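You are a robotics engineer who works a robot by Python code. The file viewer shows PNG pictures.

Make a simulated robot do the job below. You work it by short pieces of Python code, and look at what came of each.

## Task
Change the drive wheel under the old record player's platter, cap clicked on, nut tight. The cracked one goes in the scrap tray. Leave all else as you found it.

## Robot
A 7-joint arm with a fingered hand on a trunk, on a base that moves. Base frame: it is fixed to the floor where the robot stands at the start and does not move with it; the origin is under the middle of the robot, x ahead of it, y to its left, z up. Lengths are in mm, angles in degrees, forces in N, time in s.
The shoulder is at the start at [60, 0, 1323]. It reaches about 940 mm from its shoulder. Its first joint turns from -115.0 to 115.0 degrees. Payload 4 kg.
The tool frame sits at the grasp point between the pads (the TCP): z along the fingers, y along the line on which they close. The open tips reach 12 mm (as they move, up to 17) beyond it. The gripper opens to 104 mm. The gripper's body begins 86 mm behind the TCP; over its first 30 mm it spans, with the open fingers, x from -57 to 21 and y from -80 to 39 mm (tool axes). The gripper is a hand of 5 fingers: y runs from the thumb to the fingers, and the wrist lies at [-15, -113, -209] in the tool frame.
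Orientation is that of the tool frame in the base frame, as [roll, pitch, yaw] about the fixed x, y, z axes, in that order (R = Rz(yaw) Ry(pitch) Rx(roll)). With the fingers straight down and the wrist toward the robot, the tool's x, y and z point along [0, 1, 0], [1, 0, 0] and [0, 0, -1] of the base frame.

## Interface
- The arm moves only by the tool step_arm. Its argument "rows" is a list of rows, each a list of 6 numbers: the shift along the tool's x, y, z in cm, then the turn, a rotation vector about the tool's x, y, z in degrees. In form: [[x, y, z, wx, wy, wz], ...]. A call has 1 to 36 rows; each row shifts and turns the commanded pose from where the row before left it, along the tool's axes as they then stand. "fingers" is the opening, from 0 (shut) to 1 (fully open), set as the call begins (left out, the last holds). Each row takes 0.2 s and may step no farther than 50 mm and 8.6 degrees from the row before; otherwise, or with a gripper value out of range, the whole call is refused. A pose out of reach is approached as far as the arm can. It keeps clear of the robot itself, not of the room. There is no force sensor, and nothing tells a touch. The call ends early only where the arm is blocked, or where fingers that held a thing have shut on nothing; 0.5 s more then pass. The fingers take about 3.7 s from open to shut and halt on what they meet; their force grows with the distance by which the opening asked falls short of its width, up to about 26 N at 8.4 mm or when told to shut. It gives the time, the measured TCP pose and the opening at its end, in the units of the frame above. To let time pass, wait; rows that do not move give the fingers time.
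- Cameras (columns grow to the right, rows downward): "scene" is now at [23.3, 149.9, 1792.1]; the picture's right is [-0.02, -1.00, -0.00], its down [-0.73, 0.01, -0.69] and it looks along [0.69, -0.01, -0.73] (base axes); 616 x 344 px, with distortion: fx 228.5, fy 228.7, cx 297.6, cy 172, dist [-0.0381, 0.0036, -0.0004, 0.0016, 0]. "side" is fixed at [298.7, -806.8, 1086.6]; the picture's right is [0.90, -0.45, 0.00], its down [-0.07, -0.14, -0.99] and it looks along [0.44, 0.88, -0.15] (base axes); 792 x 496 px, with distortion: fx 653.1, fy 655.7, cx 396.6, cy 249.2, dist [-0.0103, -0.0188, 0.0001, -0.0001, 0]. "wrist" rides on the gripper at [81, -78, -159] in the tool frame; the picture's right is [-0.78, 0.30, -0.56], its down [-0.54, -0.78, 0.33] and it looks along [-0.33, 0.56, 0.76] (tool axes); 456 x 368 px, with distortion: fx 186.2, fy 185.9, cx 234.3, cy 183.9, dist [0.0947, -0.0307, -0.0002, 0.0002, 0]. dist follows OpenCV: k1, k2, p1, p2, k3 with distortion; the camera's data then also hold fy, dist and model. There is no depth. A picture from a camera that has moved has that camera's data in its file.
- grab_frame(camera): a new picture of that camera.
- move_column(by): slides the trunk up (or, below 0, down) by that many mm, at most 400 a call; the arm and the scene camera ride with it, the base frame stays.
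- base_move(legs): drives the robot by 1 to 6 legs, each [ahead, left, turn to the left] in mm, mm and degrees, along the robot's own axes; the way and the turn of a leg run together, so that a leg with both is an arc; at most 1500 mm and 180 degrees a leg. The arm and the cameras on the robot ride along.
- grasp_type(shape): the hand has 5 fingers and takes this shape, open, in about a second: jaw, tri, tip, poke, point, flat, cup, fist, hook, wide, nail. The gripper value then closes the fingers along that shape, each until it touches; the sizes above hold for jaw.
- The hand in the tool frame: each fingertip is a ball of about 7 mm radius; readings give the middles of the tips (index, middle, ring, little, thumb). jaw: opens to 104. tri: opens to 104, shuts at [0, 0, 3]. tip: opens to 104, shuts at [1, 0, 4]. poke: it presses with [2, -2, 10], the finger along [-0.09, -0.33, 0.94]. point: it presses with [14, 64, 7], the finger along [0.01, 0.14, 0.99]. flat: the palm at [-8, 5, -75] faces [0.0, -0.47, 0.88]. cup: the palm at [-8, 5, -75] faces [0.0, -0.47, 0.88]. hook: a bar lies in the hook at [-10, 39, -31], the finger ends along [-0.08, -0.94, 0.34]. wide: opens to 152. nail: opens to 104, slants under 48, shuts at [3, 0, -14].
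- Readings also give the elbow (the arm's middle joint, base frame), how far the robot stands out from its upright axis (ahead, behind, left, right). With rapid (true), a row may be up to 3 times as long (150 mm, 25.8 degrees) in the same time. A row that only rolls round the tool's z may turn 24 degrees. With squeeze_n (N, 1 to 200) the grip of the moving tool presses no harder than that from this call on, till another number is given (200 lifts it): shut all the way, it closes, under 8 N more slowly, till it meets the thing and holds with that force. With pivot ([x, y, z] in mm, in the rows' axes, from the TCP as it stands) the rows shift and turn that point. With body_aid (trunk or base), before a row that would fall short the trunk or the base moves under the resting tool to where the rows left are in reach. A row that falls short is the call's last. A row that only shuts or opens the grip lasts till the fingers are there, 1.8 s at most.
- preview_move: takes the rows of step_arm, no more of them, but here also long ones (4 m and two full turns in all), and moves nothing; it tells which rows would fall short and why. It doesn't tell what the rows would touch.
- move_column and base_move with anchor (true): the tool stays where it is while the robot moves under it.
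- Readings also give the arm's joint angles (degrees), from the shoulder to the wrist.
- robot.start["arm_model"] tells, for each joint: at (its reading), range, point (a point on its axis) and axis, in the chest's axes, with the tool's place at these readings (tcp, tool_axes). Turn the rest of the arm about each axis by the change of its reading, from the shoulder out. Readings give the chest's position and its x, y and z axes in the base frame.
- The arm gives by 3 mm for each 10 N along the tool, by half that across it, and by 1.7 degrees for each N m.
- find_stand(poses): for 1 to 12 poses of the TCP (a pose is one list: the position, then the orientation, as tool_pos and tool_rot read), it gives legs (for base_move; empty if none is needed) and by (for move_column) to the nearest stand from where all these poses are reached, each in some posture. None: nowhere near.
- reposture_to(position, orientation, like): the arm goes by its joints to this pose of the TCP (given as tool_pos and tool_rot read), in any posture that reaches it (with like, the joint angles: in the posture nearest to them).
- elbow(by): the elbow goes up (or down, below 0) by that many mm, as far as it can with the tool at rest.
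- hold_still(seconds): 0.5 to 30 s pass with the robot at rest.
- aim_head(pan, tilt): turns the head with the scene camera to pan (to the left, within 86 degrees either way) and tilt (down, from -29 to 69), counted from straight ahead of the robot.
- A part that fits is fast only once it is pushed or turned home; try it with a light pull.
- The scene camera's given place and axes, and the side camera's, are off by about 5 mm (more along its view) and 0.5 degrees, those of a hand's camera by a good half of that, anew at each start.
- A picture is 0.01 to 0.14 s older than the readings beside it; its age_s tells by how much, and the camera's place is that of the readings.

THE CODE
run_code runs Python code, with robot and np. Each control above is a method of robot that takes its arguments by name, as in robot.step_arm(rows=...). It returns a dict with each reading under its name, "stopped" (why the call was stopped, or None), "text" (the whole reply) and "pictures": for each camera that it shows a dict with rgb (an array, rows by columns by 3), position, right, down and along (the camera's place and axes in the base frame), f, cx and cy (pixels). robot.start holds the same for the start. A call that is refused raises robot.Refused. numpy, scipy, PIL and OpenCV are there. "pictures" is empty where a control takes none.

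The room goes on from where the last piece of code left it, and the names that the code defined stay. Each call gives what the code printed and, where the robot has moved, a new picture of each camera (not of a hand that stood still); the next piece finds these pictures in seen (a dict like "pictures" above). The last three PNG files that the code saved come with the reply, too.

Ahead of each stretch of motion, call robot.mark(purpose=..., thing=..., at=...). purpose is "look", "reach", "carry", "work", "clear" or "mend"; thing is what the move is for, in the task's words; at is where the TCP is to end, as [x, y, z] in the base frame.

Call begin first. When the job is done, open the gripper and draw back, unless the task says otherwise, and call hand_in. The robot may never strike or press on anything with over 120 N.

Request:
begin()

```text
The code runs in /workdir/runs/start0.
time: 0.0
tool_pos: [347.6, -301.8, 1038.0]
tool_rot: [180.0, -0.1, 90.1]
width: 103.6
shape: jaw
fingertips: [[6.2, 57.6, 2.5], [-11.3, 58.9, 3.6], [-28.1, 58.9, -0.1], [-42.8, 57.2, -18.9], [-0.1, -59.2, 2.3]]
joint angles: [91.3, 50.7, 35.1, 116.7, 59.9, 9.5, -129.1]
elbow: [55.5, -272.3, 1544.7]
trunk travel left (down, up): [-903.0, 87.0]
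robot x, y, heading: [-0.8, -1.3, -0.1]
stands out: [423.0, 276.0, 276.0, 372.0]
chest position: [-0.0, -0.5, 1323.5]
chest axes: [[1.0, 0.0, -0.0004], [0.0, 1.0, 0.0008], [0.0004, -0.0008, 1.0]]
head pan, tilt: [-1.0, 46.6]
at 0 s; pictures: scene, wrist, side
```

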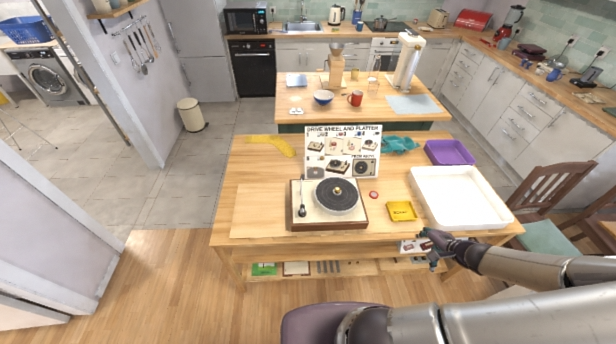

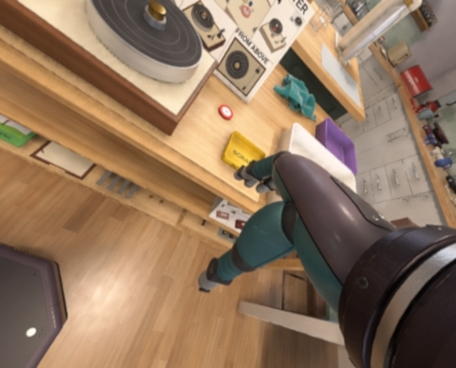

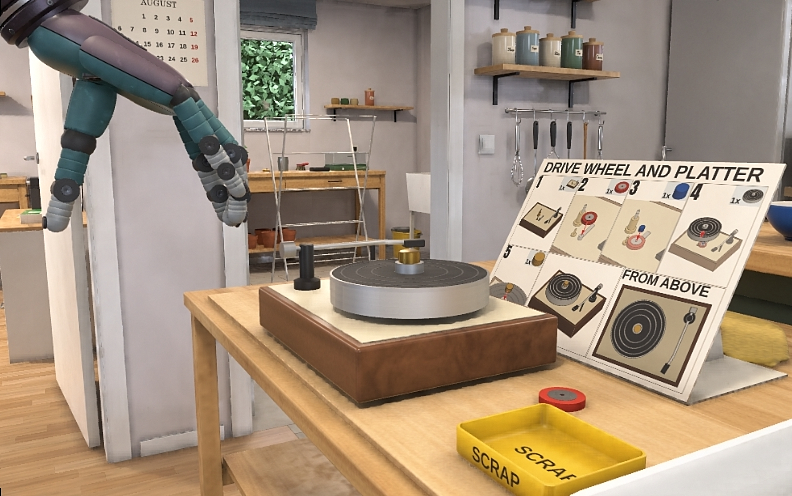

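```python
from PIL import Image
import cv2, json
print(robot.start.keys())
print(robot.start['arm_model'])
P=robot.start['pictures']
for k,v in P.items(): print(k,{a:b for a,b in v.items() if a!='rgb'})
def crop(pic,box,s,name):
    im=Image.fromarray(pic['rgb']).crop(box); im=im.resize((im.width*s,im.height*s),Image.LANCZOS); im.save(name)
crop(P['side'],(480,150,792,410),4,'a.png')
crop(P['side'],(240,220,660,496),3,'b.png')
crop(P['scene'],(270,110,450,250),6,'c.png')
```

```text
dict_keys(['stopped', 'text', 'time', 'tool_pos', 'tool_rot', 'width', 'shape', 'fingertips', 'joint angles', 'elbow', 'trunk travel left (down, up)', 'robot x, y, heading', 'stands out', 'chest position', 'chest axes', 'head pan, tilt', 'pictures', 'arm_model'])
{'at': [91.26, 50.65, 35.05, 116.67, 59.86, 9.5, -129.06], 'range': [[-112.0, 112.0], [-18.0, 155.0], [-147.0, 147.0], [2.0, 152.0], [-164.0, 164.0], [-115.0, 115.0], [-172.0, 172.0]], 'point': [[59.5, 1.0, -99.9], [59.4, 1.1, 0.1], [57.6, -80.0, 66.8], [53.3, -269.3, 222.3], [110.6, -283.7, 127.1], [232.2, -314.4, -75.2], [274.3, -314.4, -131.1]], 'axis': [[0.0004, -0.0008, -1.0], [0.9998, -0.022, 0.0005], [-0.0173, -0.7726, 0.6347], [0.8263, 0.3464, 0.4442], [0.5109, -0.1288, -0.8499], [0.62, -0.6297, 0.4681], [0.6022, -0.0006, -0.7984]], 'slides': [False, False, False, False, False, False, False], 'tcp': [345.7, -299.5, -284.4], 'tool_axes': [[0.0, 1.0, -0.0007], [1.0, 0.0, 0.0005], [0.0005, -0.0007, -1.0]]}
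scene {'position': array([  23.3,  149.9, 1792.1]), 'right': array([-1.770e-02, -9.998e-01, -8.000e-04]), 'down': array([-0.7264,  0.0135, -0.6871]), 'along': array([ 0.687 , -0.0116, -0.7265]), 'f': 228.5, 'cx': 297.6, 'cy': 172.0, 'fy': 228.7, 'dist': array([-0.0381,  0.0036, -0.0004,  0.0016,  0.    ]), 'model': 'radial', 'age_s': 0.041}
wrist {'position': array([ 267.7, -218.9, 1197.5]), 'right': array([ 0.2972, -0.776 ,  0.5563]), 'down': array([-0.7772, -0.535 , -0.3311]), 'along': array([ 0.5547, -0.334 , -0.7622]), 'f': 186.2, 'cx': 234.3, 'cy': 183.9, 'fy': 185.9, 'dist': array([ 0.0947, -0.0307, -0.0002,  0.0002,  0.    ]), 'model': 'radial', 'age_s': 0.031}
side {'position': array([ 298.7, -806.8, 1086.6]), 'right': array([ 0.8951, -0.4458,  0.    ]), 'down': array([-0.0682, -0.1369, -0.9882]), 'along': array([ 0.4406,  0.8846, -0.153 ]), 'f': 653.1, 'cx': 396.6, 'cy': 249.2, 'fy': 655.7, 'dist': array([-0.0103, -0.0188,  0.0001, -0.0001,  0.    ]), 'model': 'radial', 'age_s': 0.088}
at 0 s; pictures: a.png, b.png, c.png
```

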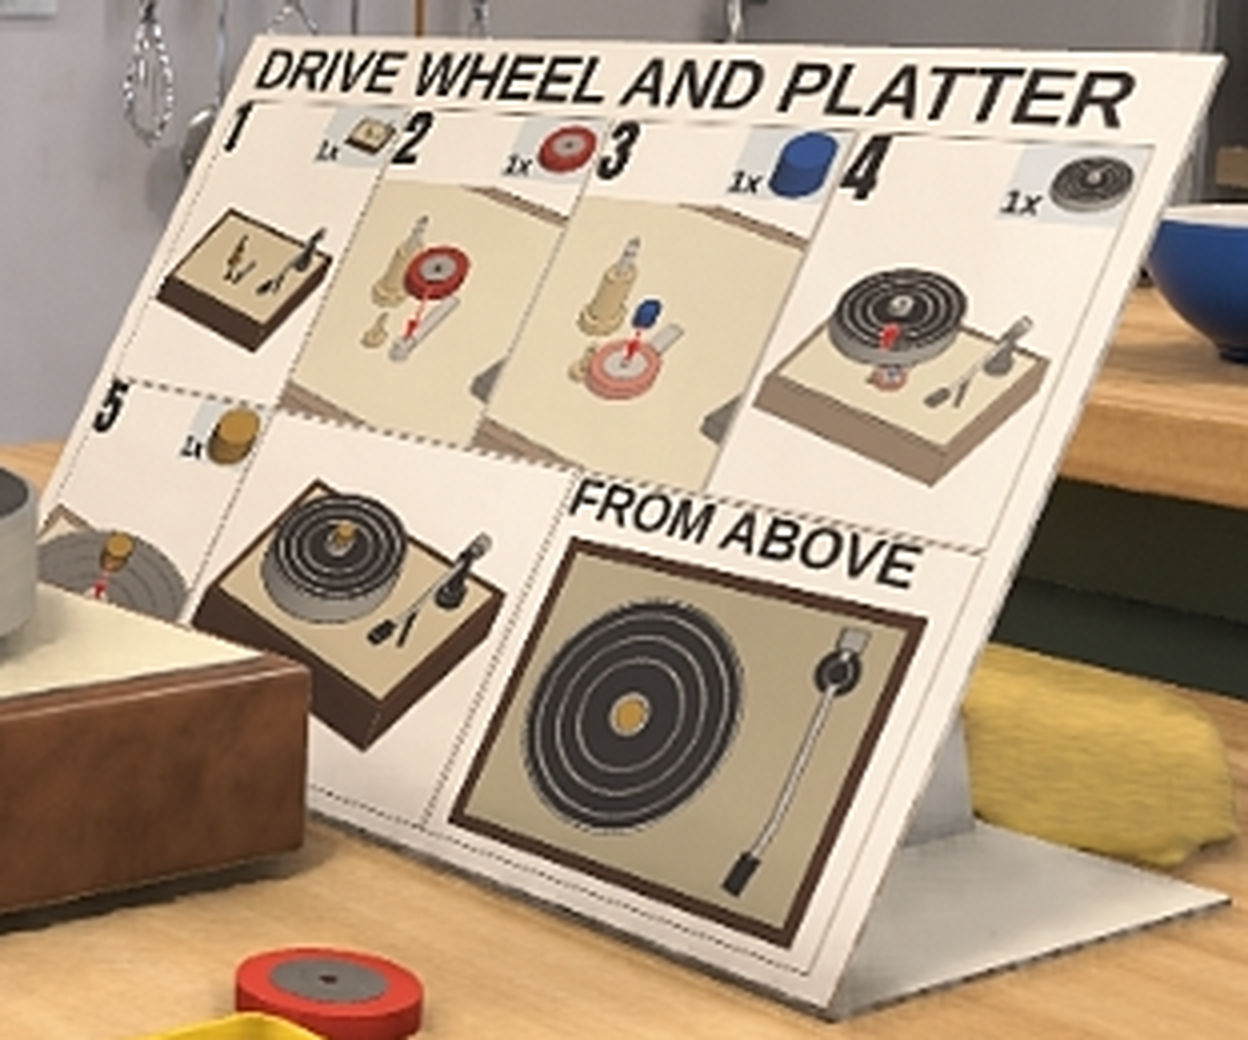

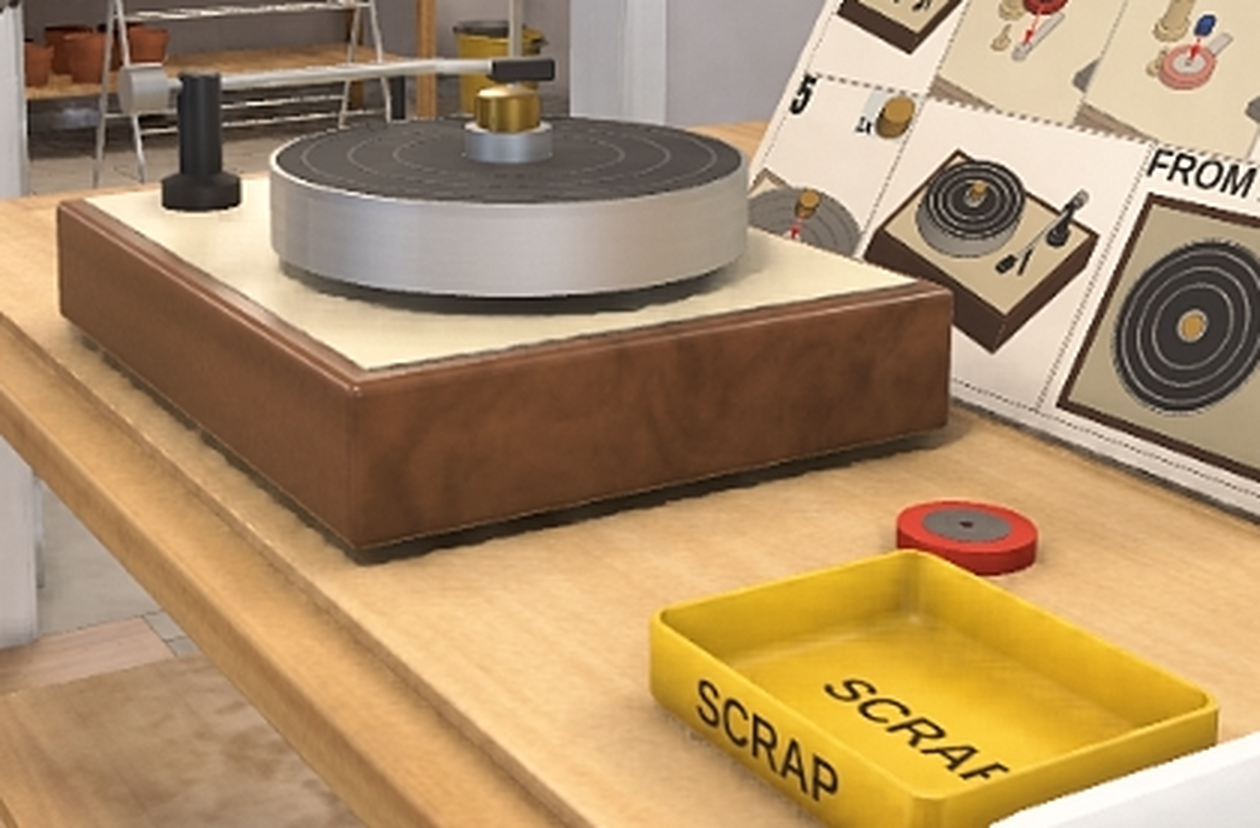

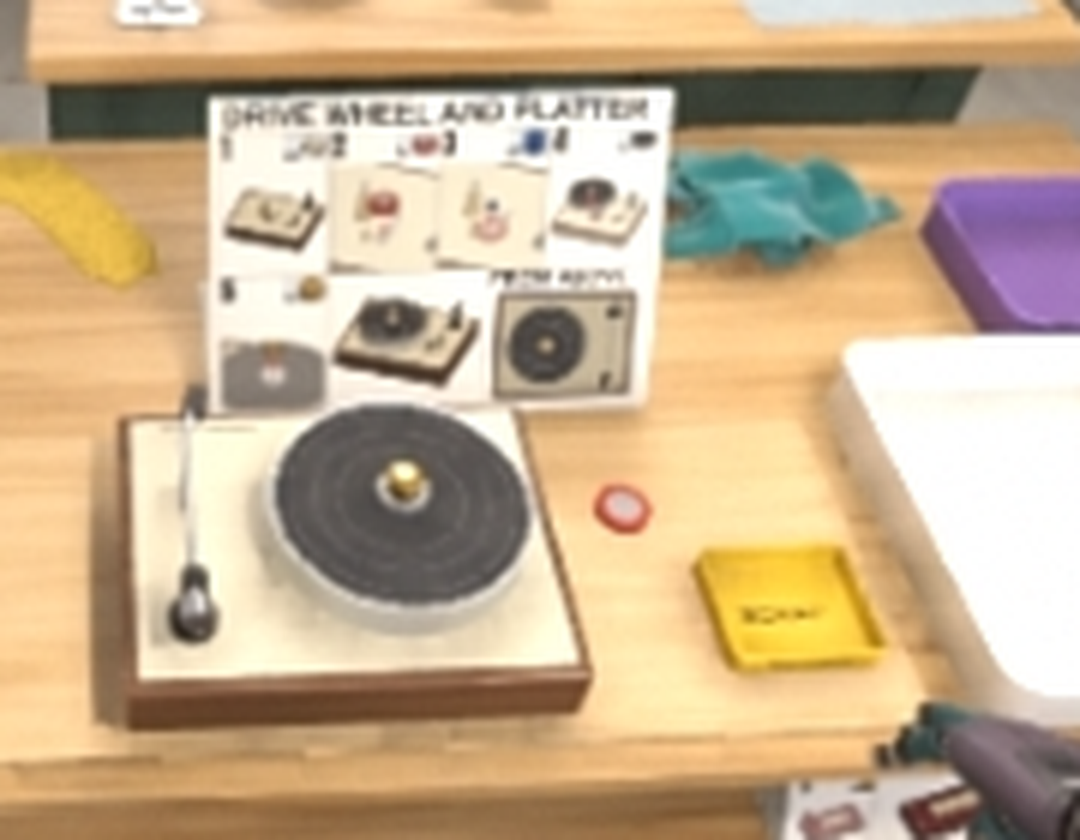

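```python
from scipy.spatial.transform import Rotation as Rot
from scipy.optimize import least_squares
from PIL import ImageDraw
np.set_printoptions(precision=2,suppress=True,linewidth=150)
def Kof(p): return np.array([[p['f'],0,p['cx']],[0,p['fy'],p['cy']],[0,0,1.]])
def Rof(p):
    M=np.array([p['right'],p['down'],p['along']],float).T
    u,s,vt=np.linalg.svd(M); return u@vt
def ray(p,uv):
    n=cv2.undistortPointsIter(np.array([[uv]],float),Kof(p),np.array(p['dist'],float),None,None,(3,100,1e-9))[0,0]
    d=Rof(p)@np.array([n[0],n[1],1]); return np.array(p['position'],float),d/np.linalg.norm(d)
def proj(p,X):
    X=np.atleast_2d(np.array(X,float)); c=(X-p['position'])@Rof(p)
    uv,_=cv2.projectPoints(c,np.zeros(3),np.zeros(3),Kof(p),np.array(p['dist'],float)); return uv[:,0]
def onz(p,uv,z):
    o,d=ray(p,uv); return o+d*(z-o[2])/d[2]
def tri(*obs):
    A=np.zeros((3,3));b=np.zeros(3)
    for p,uv in obs:
        o,d=ray(p,uv);M=np.eye(3)-np.outer(d,d);A+=M;b+=M@o
    X=np.linalg.solve(A,b)
    return X,[proj(p,X)[0]-uv for p,uv in obs]
def zoom(pic,box,s,name,pts=None,lines=None,grid=10):
    x0,y0,x1,y1=box
    im=Image.fromarray(pic['rgb']).crop(box); im=im.resize((im.width*s,im.height*s),Image.BICUBIC)
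    d=ImageDraw.Draw(im)
    f=lambda u,v:((u-x0+.5)*s,(v-y0+.5)*s)
    if grid:
        for u in range((x0//grid+1)*grid,x1,grid):
            x,_=f(u,0); d.line([(x,0),(x,8)],fill=(255,0,0)); d.text((x-8,9),str(u),fill=(255,0,0))
        for v in range((y0//grid+1)*grid,y1,grid):
            _,y=f(0,v); d.line([(0,y),(8,y)],fill=(255,0,0)); d.text((10,y-5),str(v),fill=(255,0,0))
    if pts is not None:
        for u,v in pts:
            x,y=f(u,v); d.line([(x-5,y),(x+5,y)],fill=(0,255,0)); d.line([(x,y-5),(x,y+5)],fill=(0,255,0))
    if lines is not None:
        for L in lines: d.line([f(u,v) for u,v in L],fill=(0,255,255),width=1)
    im.save(name); return im
def circ(c,r,n=72):
    t=np.linspace(0,2*np.pi,n+1); return np.array(c,float)+np.c_[r*np.cos(t),r*np.sin(t),0*t]
zoom(P['side'],(250,225,570,415),4,'a.png',grid=20)
zoom(P['scene'],(280,165,430,240),9,'b.png')
zoom(P['wrist'],(70,0,300,190),5,'c.png')
```

```text
at 0 s; pictures: a.png, b.png, c.png
```

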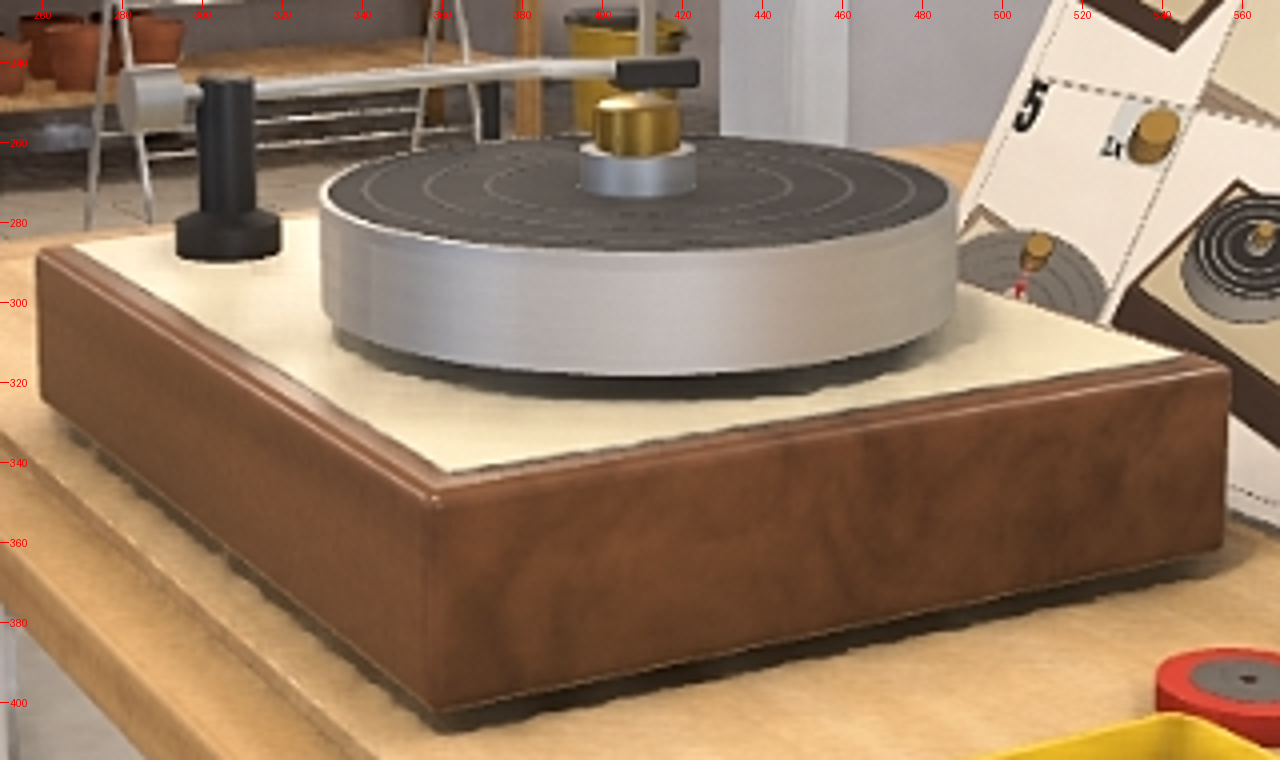

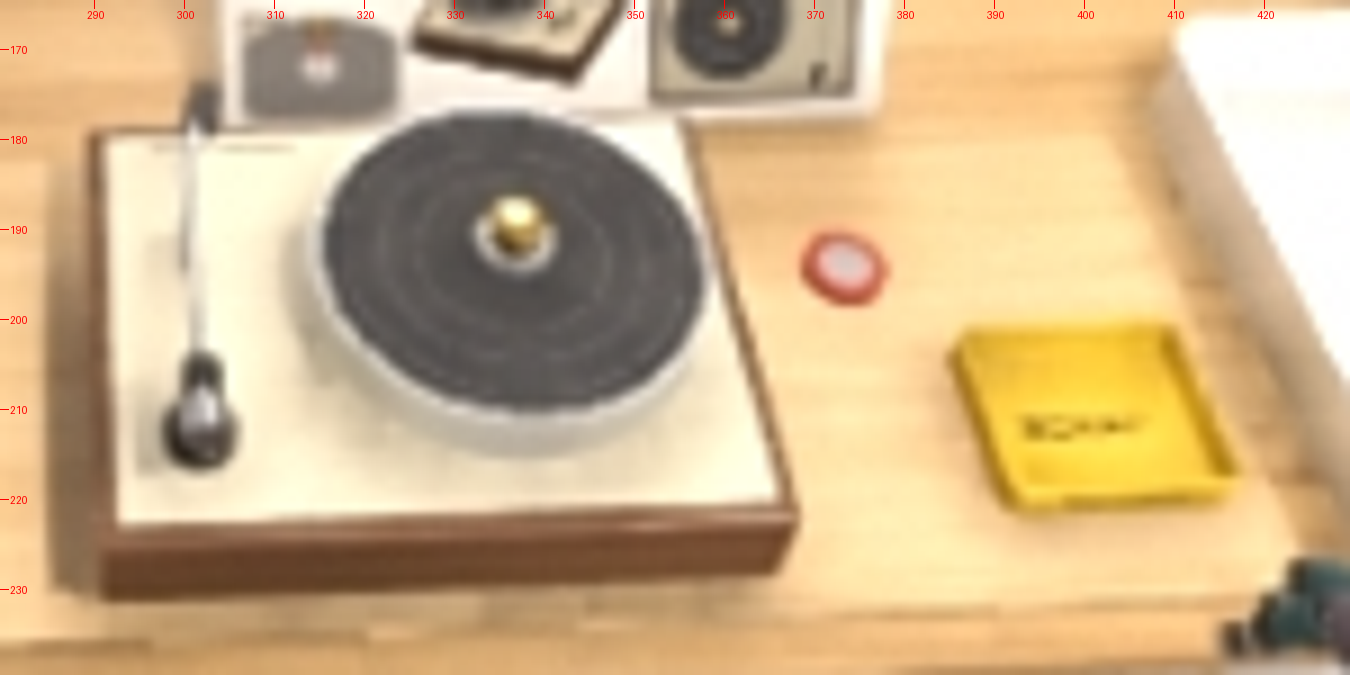

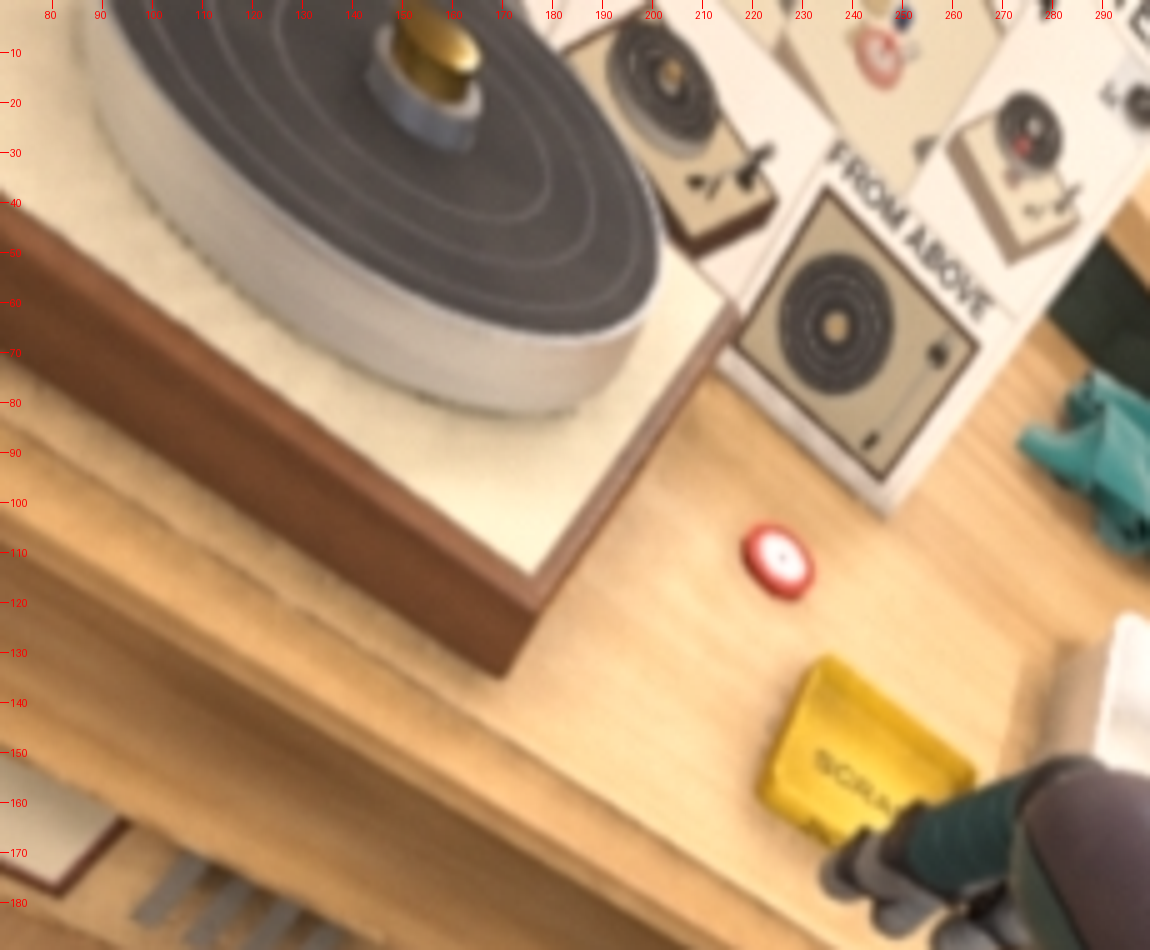

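```python
def px(box,s,x,y): return np.array([box[0]+x/s-.5,box[1]+y/s-.5])
S=lambda x,y:(P['side'],px((250,225),4,x,y))
C=lambda x,y:(P['scene'],px((280,165),9,x,y))
W=lambda x,y:(P['wrist'],px((70,0),5,x,y))
F={'deckNR':[S(450,472),C(778,499),W(531,575)],
'deckNL':[S(72,245),C(118,523)],
'deckFR':[S(1185,354),C(675,118),W(724,298)],
'boxNRb':[S(435,712),C(778,573),W(502,680)],
'boxNLb':[S(41,400),C(101,600)],
'nuttop':[S(637,101),C(516,217),W(443,40)],
'wheel':[S(1248,678),C(846,265),W(781,558)],
'sheetBR':[(P['side'],px((480,150),4,833,1017)),C(878,112),W(887,516)],
'sheetTR':[(P['side'],px((480,150),4,1224,54)),(P['scene'],px((270,110),6,675,88))],
'sheetTL':[(P['side'],px((480,150),4,256,36)),(P['scene'],px((270,110),6,209,95))],
'fromabove':[(P['side'],px((480,150),4,629,715)),C(730,22),W(836,326)],
'scrapFL':[(P['side'],px((240,220),3,912,549)),C(962,328),W(828,655)],
'scrapNL':[(P['side'],px((240,220),3,645,610)),C(1008,492),W(757,790)],
'scrapFR':[(P['side'],px((240,220),3,1222,697)),C(1172,326),W(977,770)],
}
for k,v in F.items(): print(k,*tri(*v))
```

```text
deckNR [ 572.23 -175.6   875.86] [array([1.02, 1.82]), array([0.5 , 1.31]), array([ 0.55, -3.45])]
deckNL [564.27 164.29 879.52] [array([ 2.62, -1.71]), array([-0.11,  1.06])]
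deckFR [ 831.28 -167.73  876.46] [array([1.28, 2.21]), array([-0.22,  1.46]), array([ 1.86, -3.34])]
boxNRb [ 563.24 -186.75  814.59] [array([1.74, 0.52]), array([0.4 , 1.47]), array([ 0.55, -2.61])]
boxNLb [553.94 174.27 817.62] [array([ 3.34, -2.11]), array([-0.1 ,  1.31])]
nuttop [698.09 -48.52 949.52] [array([2.48, 2.77]), array([0.4 , 1.64]), array([ 0.19, -6.97])]
wheel [ 769.03 -271.92  815.07] [array([-0.  ,  3.06]), array([0.09, 1.06]), array([ 1.33, -2.57])]
sheetBR [ 904.96 -327.98  799.2 ] [array([0.34, 2.91]), array([-0.3 ,  1.09]), array([ 1.74, -2.05])]
sheetTR [1050.19 -324.36 1071.72] [array([ 1.57, -1.69]), array([-0.27,  0.39])]
sheetTL [1038.36   98.89 1072.83] [array([ 2.36, -2.62]), array([-0.44,  1.04])]
fromabove [ 930.53 -225.35  857.86] [array([1.06, 2.65]), array([-0.16,  1.18]), array([ 1.61, -2.84])]
scrapFL [ 705.5  -319.48  834.44] [array([0.73, 2.85]), array([0.25, 1.41]), array([ 1.3 , -2.95])]
scrapNL [ 598.98 -317.39  830.1 ] [array([-3.29,  6.26]), array([0.62, 1.65]), array([ 2.3 , -4.81])]
scrapFR [ 710.24 -443.02  833.2 ] [array([-2.64,  5.39]), array([0.07, 0.56]), array([ 1.59, -1.93])]
at 0 s; pictures: none, as the robot has not moved
```

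```python
AM=robot.start['arm_model']
q0=np.array(AM['at']);AP=np.array(AM['point']);AX=np.array(AM['axis']);AX/=np.linalg.norm(AX,axis=1)[:,None];RG=np.array(AM['range'])
def fk(q,allp=False):
    T=np.eye(4);pts=[]
    for i in range(7):
        pts.append(T[:3,:3]@AP[i]+T[:3,3])
        R=Rot.from_rotvec(AX[i]*np.radians(q[i]-q0[i])).as_matrix();E=np.eye(4);E[:3,:3]=R;E[:3,3]=AP[i]-R@AP[i];T=T@E
    p=T[:3,:3]@np.array(AM['tcp'])+T[:3,3];R=T[:3,:3]@np.array(AM['tool_axes']).T
    return (p,R,np.array(pts)) if allp else (p,R)
print(fk(np.zeros(7),True))
zoom(P['scene'],(195,115,545,300),4,'a.png',grid=20)
for uv in [(209,246),(523,232),(232,136),(230,237),(237,185)]: print(uv,onz(P['scene'],uv,800))
print([m for m in dir(robot) if not m.startswith('_')])
r=robot.preview_move(rows=[[25,30,3,0,0,0]]);print(r)
```

```text
(array([ 94.17,  16.71, 935.57]), array([[-0. , -0.8,  0.6],
       [ 1. ,  0. ,  0. ],
       [-0. ,  0.6,  0.8]]), array([[ 59.5 ,   1.  , -99.9 ],
       [ 59.44,   1.02,   0.1 ],
       [ 59.34,   1.11, 105.12],
       [ 59.21,   1.24, 350.14],
       [ 59.16,   1.39, 462.18],
       [ 59.  ,   1.59, 700.2 ],
       [ 58.96,   1.57, 770.18]]))
(209, 246) [499.14 551.81 800.  ]
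(523, 232) [ 534.39 -965.43  800.  ]
(232, 136) [1319.6   591.48  800.  ]
(230, 237) [543.71 462.21 800.  ]
(237, 185) [866.03 480.95 800.  ]
['Refused', 'start']
{'stopped': None, 'text': 'every row is in reach\nfingertips at the last pose, as now bent (base frame): [[704.0, -44.0, 1006.0], [705.0, -61.0, 1005.0], [705.0, -78.0, 1009.0], [703.0, -93.0, 1028.0], [587.0, -50.0, 1007.0]]', 'every row is in reach': '', 'fingertips at the last pose, as now bent (base frame)': [[704.0, -44.0, 1006.0], [705.0, -61.0, 1005.0], [705.0, -78.0, 1009.0], [703.0, -93.0, 1028.0], [587.0, -50.0, 1007.0]], 'pictures': {}}
at 0 s; pictures: scene, wrist, side, a.png
```

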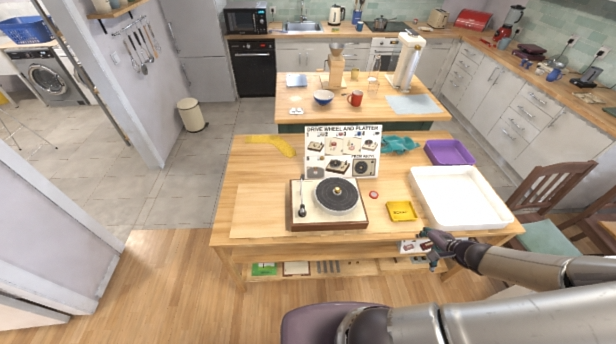

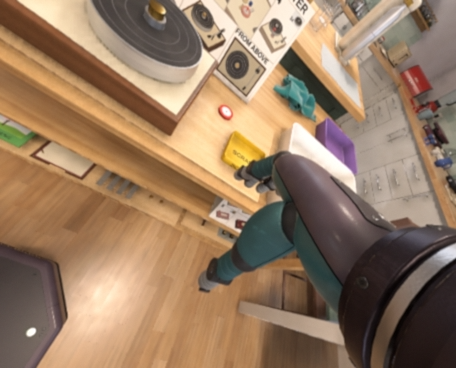

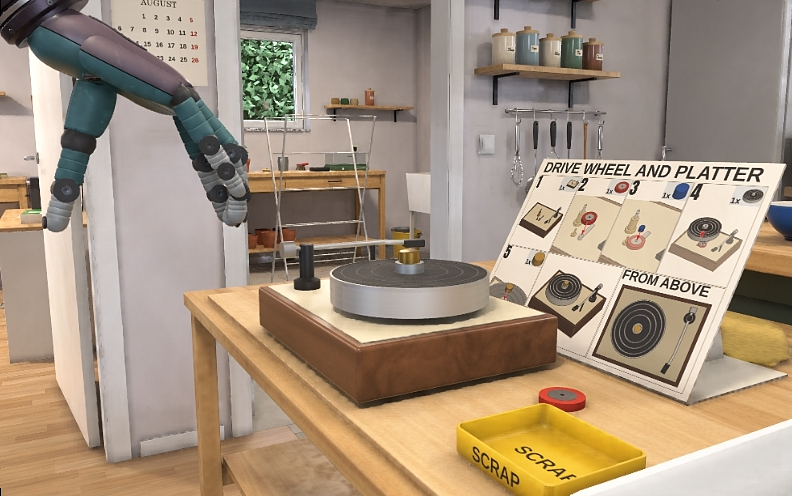

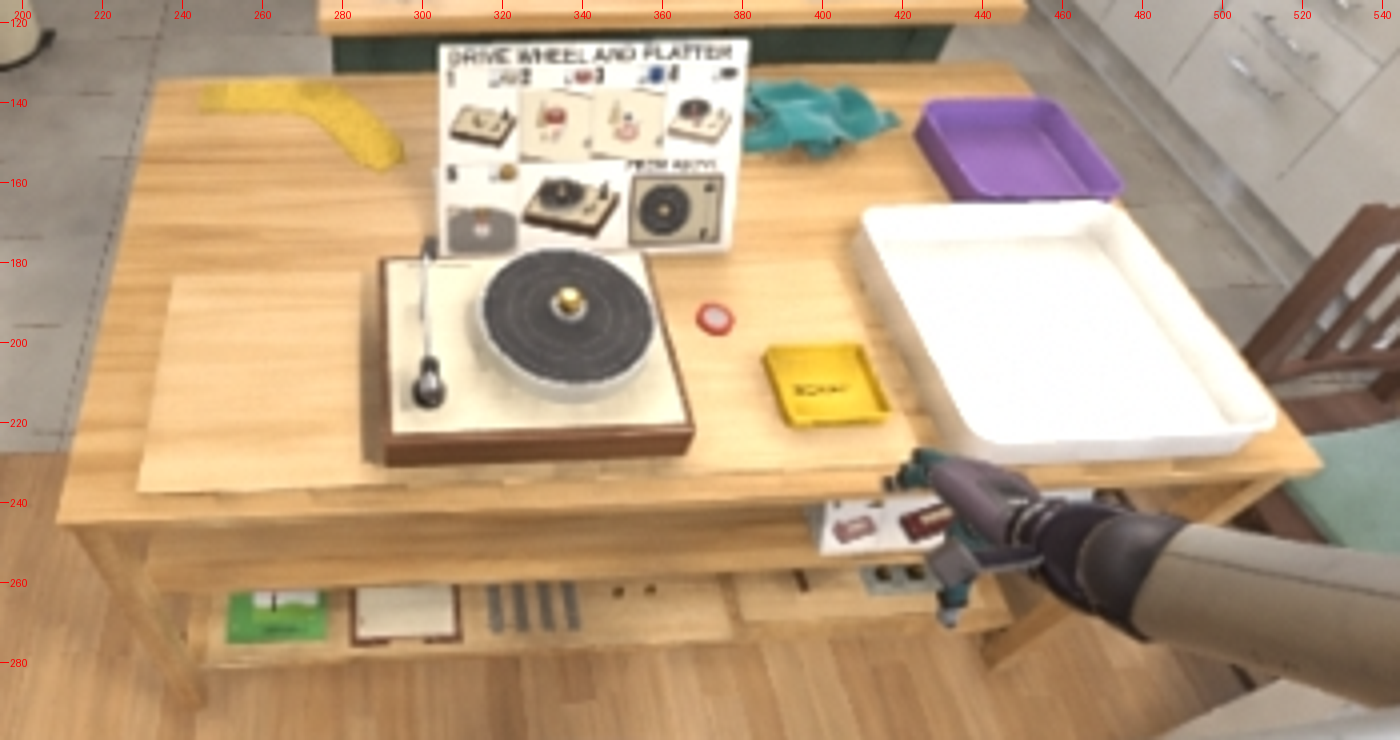

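```python
R0=np.array([[0,1,0],[1,0,0],[0,0,-1.]]).T
def Rz(a): return Rot.from_euler('z',a,degrees=True).as_matrix()
def Rpsi(a): return Rz(a)@R0
def ik(p,R,qs,chest,w=0.02):
    def f(q):
        pp,RR=fk(q); return np.r_[pp+chest-p,Rot.from_matrix(RR@R.T).as_rotvec()*300,w*(q-qs)*np.array([1,1,1,1,.5,.5,.2])]
    r=least_squares(f,qs); return r.x,np.abs(r.fun[:6]).max()
for bx in (0,130):
  ch=np.array([bx,0,1323.5]); q=q0.copy()
  for t in np.linspace(0,1,10): q,e=ik(np.array([347.6+bx,-301.8,1038])*(1-t)+t*np.array([698,-48,945]),R0,q,ch)
  print(bx,q,e)
  for sg in (1,-1):
    qq=q.copy()
    for a in range(0,271,10):
        qq,e=ik(np.array([698,-48,945]),Rpsi(sg*a),qq,ch)
        if a%30==0: print(sg*a,qq,round(e,2),fk(qq,True)[2][3]+ch)
```

```text
0 [  38.39   86.72   54.73   74.97   65.6   -30.14 -119.5 ] 0.0014497920471967518
0 [  38.39   86.72   54.73   74.97   65.6   -30.14 -119.5 ] 0.0 [ 333.28 -216.   1343.93]
30 [  42.75   92.57   62.54   66.45  109.44  -27.52 -195.36] 0.0 [ 316.16 -236.37 1308.24]
60 [  38.15   97.54   68.98   48.78  135.32  -49.61 -249.07] 0.0 [ 332.29 -213.39 1277.96]
90 [  21.05  101.84   70.67   14.59  143.1   -81.05 -285.16] 0.01 [ 379.17 -122.11 1252.04]
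120 [  11.2   103.11   67.78   -0.02  139.7   -98.06 -312.13] 24.37 [ 393.89  -65.26 1244.44]
150 [   7.14  102.35   64.66   -0.02  129.69 -105.45 -336.72] 41.45 [ 398.75  -41.59 1248.93]
180 [   2.53  102.27   60.86   -0.02  117.34 -108.08 -363.17] 43.39 [ 401.18  -14.19 1249.41]
210 [  -1.7   102.9    57.43   -0.02  104.98 -105.24 -389.37] 29.38 [ 400.53   11.07 1245.6 ]
240 [  -4.77  103.93   54.96   -0.02   95.12  -97.64 -413.65] 3.07 [ 398.06   29.18 1239.5 ]
270 [  12.11   92.27   53.05   43.88   84.    -83.2  -414.12] 0.0 [ 401.41  -72.4  1309.95]
0 [  38.39   86.72   54.73   74.97   65.6   -30.14 -119.5 ] 0.0 [ 333.28 -216.   1343.93]
-30 [ 31.48  86.71  54.46  73.99  59.36 -50.93 -85.26] 0.0 [ 357.42 -181.45 1343.96]
-60 [ 22.8   89.2   55.69  63.59  68.08 -69.76 -66.81] 0.0 [ 382.07 -134.61 1328.77]
-90 [ 13.15  93.76  57.5   43.89  79.51 -84.99 -54.38] 0.0 [ 399.56  -78.47 1300.85]
-120 [ -4.74 103.91  59.68   0.05  90.4  -97.63 -53.62] 3.06 [ 398.1    29.02 1239.6 ]
-150 [  -1.7   102.9    62.99   -0.02   99.42 -105.24  -29.37] 29.38 [ 400.53   11.08 1245.6 ]
-180 [   2.53  102.27   66.46   -0.02  111.74 -108.08   -3.17] 43.39 [ 401.19  -14.18 1249.41]
-210 [   7.14  102.35   70.08   -0.02  124.27 -105.45   23.28] 41.45 [ 398.75  -41.58 1248.93]
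-240 [ 11.2  103.11  72.81  -0.02 134.68 -98.06  47.87] 24.37 [ 393.9   -65.25 1244.44]
-270 [  6.69 106.18  74.87 -14.58 142.88 -92.72  66.07] 0.01 [ 393.36  -38.26 1226.23]
130 [ 53.64  85.02  55.34 103.24  40.31 -38.69 -97.91] 0.0005796041983785472
0 [ 53.64  85.02  55.34 103.24  40.31 -38.69 -97.91] 0.0 [ 396.1  -279.76 1354.33]
30 [  56.79   84.58   54.91   96.47   78.12  -18.32 -160.87] 0.0 [ 380.2  -290.49 1357.03]
60 [  58.07   92.42   63.82   84.44  123.8   -36.33 -235.76] 0.0 [ 374.34 -295.78 1309.16]
90 [  50.55   94.67   66.33   69.9   135.01  -59.59 -269.94] 0.0 [ 411.07 -268.38 1295.44]
120 [  40.1    95.76   66.48   55.83  134.92  -80.5  -295.23] 0.0 [ 455.81 -223.32 1288.8 ]
150 [  30.28   96.32   65.38   46.19  128.16  -95.56 -319.03] 0.0 [ 489.88 -174.42 1285.36]
180 [  24.17   95.71   63.59   45.52  117.02 -102.43 -341.49] 0.0 [ 507.19 -141.63 1289.05]
210 [  22.67   93.67   61.74   54.23  103.93 -102.11 -360.68] 0.0 [ 511.75 -133.66 1301.47]
240 [  24.52   90.86   59.96   67.97   89.91  -97.27 -377.02] 0.0 [ 507.83 -144.27 1318.63]
270 [  28.8    87.91   57.97   82.63   74.92  -89.09 -392.32] 0.0 [ 495.92 -167.52 1336.64]
0 [ 53.64  85.02  55.34 103.24  40.31 -38.69 -97.91] 0.0 [ 396.1  -279.76 1354.33]
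-30 [ 45.75  86.18  56.55 102.74  43.38 -62.16 -70.4 ] 0.0 [ 433.1  -249.11 1347.27]
-60 [ 37.21  88.17  58.95  95.15  56.32 -80.01 -50.35] 0.0 [ 468.03 -210.54 1335.09]
-90 [ 30.36  90.58  61.52  82.63  71.39 -92.05 -33.22] 0.0 [ 491.41 -175.92 1320.32]
-120 [ 25.75  93.15  63.78  67.97  86.04 -99.87 -17.11] 0.0 [ 504.21 -150.85 1304.63]
-150 [  23.62   95.59   65.85   54.23   99.84 -104.21   -0.22] 0.0 [ 508.61 -138.61 1289.75]
-180 [  24.94   97.4    67.94   45.52  112.78 -104.12   19.31] 0.0 [ 504.18 -145.39 1278.76]
-210 [ 31.02  98.12  69.86  46.19 123.72 -97.14  42.12] 0.0 [ 486.38 -177.62 1274.43]
-240 [ 40.99  98.05  71.01  55.83 130.03 -82.32  66.45] 0.0 [ 451.01 -226.37 1274.91]
-270 [ 51.72  97.64  70.77  69.9  129.24 -61.96  92.51] 0.0 [ 404.31 -271.35 1277.39]
at 0 s; pictures: none, as the robot has not moved
```

```python
LOG=[]
def keep(r,tag=''):
    global last
    last=r; LOG.append((tag,r))
    print(tag,'t',r['time'],'stop',r['stopped'],'pos',r['tool_pos'],'rot',r['tool_rot'],'w',r['width'],'q',r['joint angles'])
    return r
robot.mark(purpose='reach',thing='nut',at=[698,-48,1000])
r=keep(robot.base_move(legs=[[130,0,0]]),'base');print(r['text'])
r=keep(robot.grasp_type(shape='tri'),'tri');print(r['text'])
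```

```text
base t 1.7 stop None pos [477.8, -301.3, 1037.8] rot [-179.9, -0.1, 90.0] w 103.6 q [91.1, 50.6, 35.0, 116.7, 59.8, 9.6, -128.9]
time: 1.7
tool_pos: [477.8, -301.3, 1037.8]
tool_rot: [-179.9, -0.1, 90.0]
width: 103.6
shape: jaw
fingertips: [[6.2, 57.6, 2.5], [-11.3, 58.9, 3.6], [-28.1, 58.9, -0.1], [-42.8, 57.2, -18.9], [-0.1, -59.2, 2.3]]
joint angles: [91.1, 50.6, 35.0, 116.7, 59.8, 9.6, -128.9]
elbow: [188.0, -269.3, 1546.8]
trunk travel left (down, up): [-903.0, 87.0]
robot x, y, heading: [132.5, -1.0, 0.0]
stands out: [423.0, 276.0, 276.0, 372.0]
chest position: [132.0, 0.6, 1323.9]
chest axes: [[1.0, 0.0, -0.0008], [0.0, 1.0, 0.0009], [0.0008, -0.0009, 1.0]]
head pan, tilt: [-1.0, 46.6]
tri t 2.6 stop None pos [477.4, -301.4, 1038.0] rot [180.0, -0.1, 90.1] w 102.3 q [91.2, 50.6, 35.0, 116.7, 59.8, 9.5, -128.9]
time: 2.6
tool_pos: [477.4, -301.4, 1038.0]
tool_rot: [180.0, -0.1, 90.1]
width: 102.3
shape: tri
fingertips: [[7.4, 58.4, 3.3], [-8.3, 58.9, 3.8], [-25.0, -7.8, -50.9], [-36.2, -9.0, -54.6], [-0.1, -59.2, 2.3]]
joint angles: [91.2, 50.6, 35.0, 116.7, 59.8, 9.5, -128.9]
elbow: [188.0, -269.3, 1546.8]
trunk travel left (down, up): [-903.0, 87.0]
robot x, y, heading: [132.7, -1.0, 0.0]
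stands out: [423.0, 276.0, 276.0, 372.0]
chest position: [131.7, 0.6, 1323.9]
chest axes: [[1.0, 0.0, -0.0004], [0.0, 1.0, 0.0008], [0.0004, -0.0008, 1.0]]
head pan, tilt: [-1.0, 46.6]
at 3 s; pictures: scene, wrist, side
```

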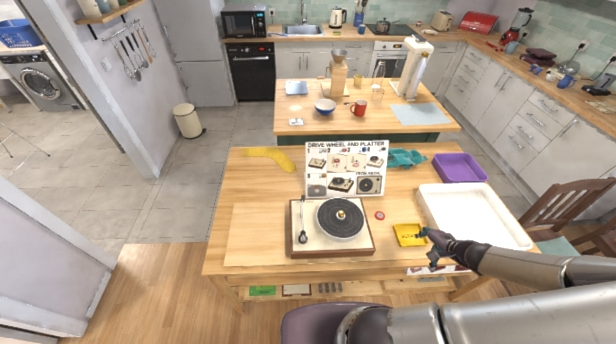

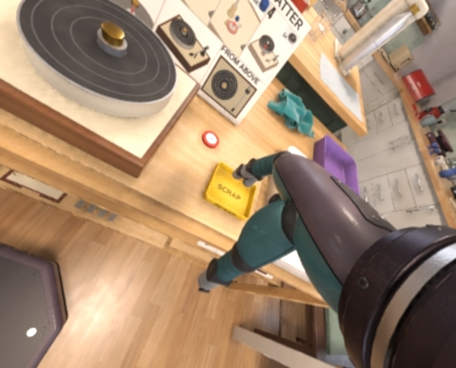

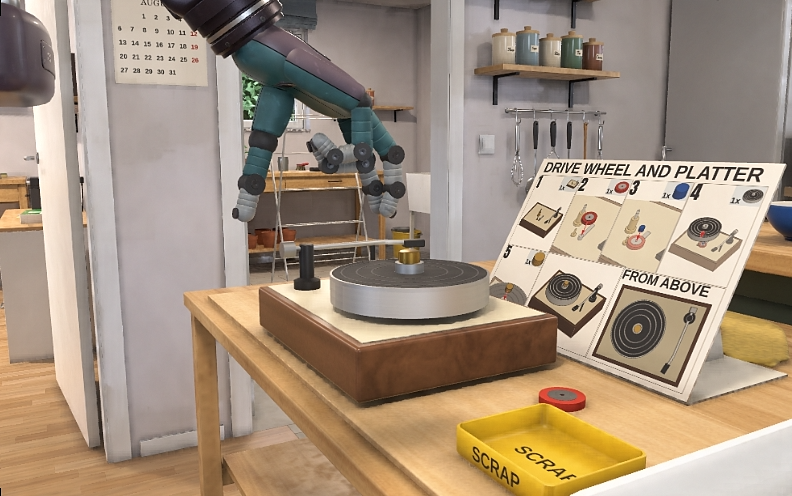

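```python
from scipy.spatial.transform import Slerp
PICS={'start':P,'base':dict(seen)}
def meas(r=None):
    r=r or last; return np.array(r['tool_pos'],float),Rot.from_euler('xyz',r['tool_rot'],degrees=True).as_matrix()
cmd={'p':np.array([477.6,-301.4,1037.9]),'psi':0.05,'tilt':np.zeros(3)}
def Rcmd(psi,tilt): return Rpsi(psi)@Rot.from_rotvec(tilt,degrees=True).as_matrix()
def mkrows(poses):
    p=cmd['p'].copy();R=Rcmd(cmd['psi'],cmd['tilt']);rows=[]
    for (pp,ps,tl) in poses:
        RR=Rcmd(ps,tl)
        rows.append([round(float(x),4) for x in np.r_[R.T@(pp-p)/10,Rot.from_matrix(R.T@RR).as_rotvec(degrees=True)]]);p=pp;R=RR
    return rows
def path(wps):
    # wps: (p, psi, step_mm[, tilt])
    p=cmd['p'].copy();psi=cmd['psi'];tl=cmd['tilt'];out=[]
    for w in wps:
        pp=np.array(w[0],float);ps=psi if w[1] is None else w[1];st=w[2];tt=np.array(w[3],float) if len(w)>3 else tl
        n=int(max(1,np.ceil(np.linalg.norm(pp-p)/st-1e-6),np.ceil(np.hypot(ps-psi,np.linalg.norm(tt-tl))/8.4)))
        for i in range(1,n+1): out.append((p+(pp-p)*i/n,psi+(ps-psi)*i/n,tl+(tt-tl)*i/n))
        p,psi,tl=pp,ps,tt
    return out
def run(poses,tag='',**kw):
    rows=mkrows(poses); assert len(rows)<=36,len(rows)
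    r=robot.step_arm(rows=rows,**kw)
    cmd['p'],cmd['psi'],cmd['tilt']=poses[-1][0].copy(),poses[-1][1],poses[-1][2].copy()
    keep(r,tag); PICS[tag]=r['pictures']
    p,R=meas(r); print('   err',p-cmd['p'],Rot.from_matrix(R@Rcmd(cmd['psi'],cmd['tilt']).T).as_rotvec(degrees=True),'tips',[r['fingertips'][i] for i in (0,1,4)],'chest z',r['chest position'][2])
    return r
def go(wps,tag='',**kw): return run(path(wps),tag,**kw)
def prev(wps):
    poses=[(np.array(w[0],float),w[1],np.array(w[3],float) if len(w)>3 else np.zeros(3)) for w in wps]
    print(robot.preview_move(rows=mkrows(poses))['text'])
N=np.array([698,-48,1000.]);N2=np.array([698,-48,950.])
a=cmd['p']
for e in (-210,-270,-300,-330):
    w=[(a+(N-a)*t,e*t) for t in (.25,.5,.75,1)]+[(N2,x) for x in np.arange(e,31,30)]
    print(e,len(w));prev(w)
```

```text
-210 13
every row is in reach
fingertips at the last pose, as now bent (base frame): [[744.0, -11.0, 948.0], [753.0, -25.0, 947.0], [703.0, -72.0, 1002.0], [708.0, -82.0, 1006.0], [646.0, -76.0, 949.0]]
-270 15
every row is in reach
fingertips at the last pose, as now bent (base frame): [[744.0, -11.0, 948.0], [753.0, -25.0, 947.0], [703.0, -72.0, 1002.0], [708.0, -82.0, 1006.0], [646.0, -76.0, 949.0]]
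-300 16
every row is in reach
fingertips at the last pose, as now bent (base frame): [[744.0, -11.0, 948.0], [753.0, -25.0, 947.0], [703.0, -72.0, 1002.0], [708.0, -82.0, 1006.0], [646.0, -76.0, 949.0]]
-330 17
every row is in reach
fingertips at the last pose, as now bent (base frame): [[744.0, -11.0, 948.0], [753.0, -25.0, 947.0], [703.0, -72.0, 1002.0], [708.0, -82.0, 1006.0], [646.0, -76.0, 949.0]]
at 3 s; pictures: scene, wrist, side
```

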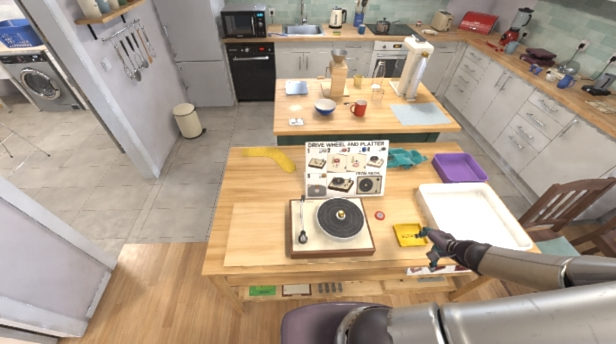

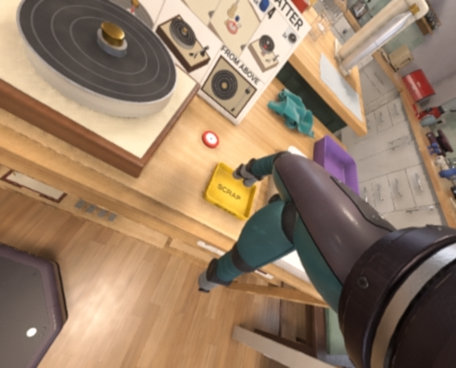

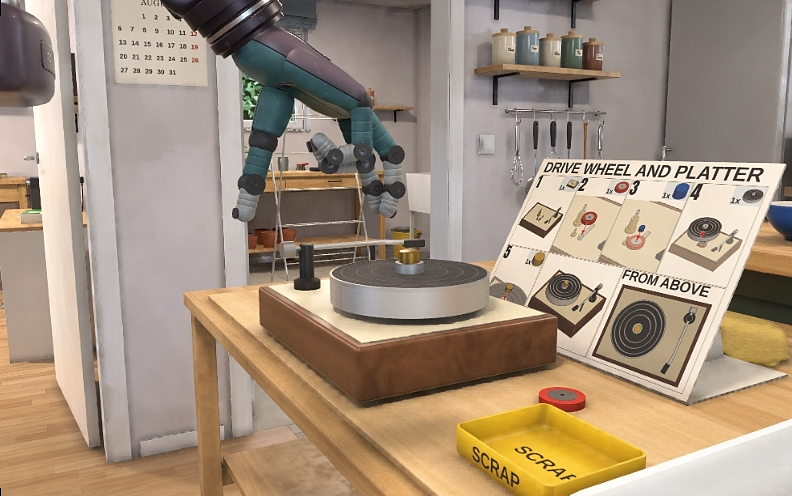

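```python
robot.mark(purpose='reach',thing='nut',at=[698,-48,950])
r=go([([610,-150,1022],-104,40)],'a1',fingers=0.52)
r=go([([698,-48,1000],-208,40)],'a2')
print(r['text'])
Image.fromarray(PICS['a1']['wrist']['rgb']).resize((1368,1104),Image.BICUBIC).save('a.png')
Image.fromarray(PICS['a2']['wrist']['rgb']).resize((1368,1104),Image.BICUBIC).save('b.png')
```

```text
a1 t 6.4 stop None pos [610.6, -147.5, 1021.5] rot [-179.8, -0.1, -14.0] w 53.2 q [55.5, 94.1, 77.5, 101.8, 65.3, -110.9, -30.3]
   err [ 0.6  2.5 -0.5] [ 0.17 -0.15  0.  ] tips [[8.8, 34.1, 4.6], [-9.0, 34.4, 3.0], [0.0, -34.7, 2.7]] chest z 1326.6
a2 t 9.6 stop None pos [698.4, -46.1, 1001.9] rot [179.8, -0.3, -118.0] w 53.2 q [32.2, 90.7, 67.1, 51.9, 129.7, -98.8, 43.5]
   err [0.4 1.9 1.9] [-0.17  0.32 -0.  ] tips [[8.8, 34.1, 4.6], [-9.0, 34.4, 3.0], [0.0, -34.7, 2.7]] chest z 1324.5
time: 9.6
tool_pos: [698.4, -46.1, 1001.9]
tool_rot: [179.8, -0.3, -118.0]
width: 53.2
shape: tri
fingertips: [[8.8, 34.1, 4.6], [-9.0, 34.4, 3.0], [-25.1, -7.0, -55.2], [-35.7, -7.4, -61.6], [0.0, -34.7, 2.7]]
joint angles: [32.2, 90.7, 67.1, 51.9, 129.7, -98.8, 43.5]
elbow: [488.3, -185.7, 1321.4]
joints allow a turn about the tool's z of: [140.0, -360.0]
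trunk travel left (down, up): [-906.0, 84.0]
robot x, y, heading: [132.7, -1.0, 0.0]
stands out: [734.0, 276.0, 276.0, 276.0]
chest position: [132.5, -0.4, 1324.5]
chest axes: [[1.0, -0.0001, -0.0021], [0.0001, 1.0, 0.0], [0.0021, 0.0, 1.0]]
head pan, tilt: [-1.0, 46.6]
Traceback (most recent call last):
  File "code8", line 6, in <module>
    Image.fromarray(PICS['a1']['wrist']['rgb']).resize((1368,1104),Image.BICUBIC).save('a.png')
                    ~~~~~~~~~~^^^^^^^^^
KeyError: 'wrist'
at 10 s; pictures: scene, wrist, side
```

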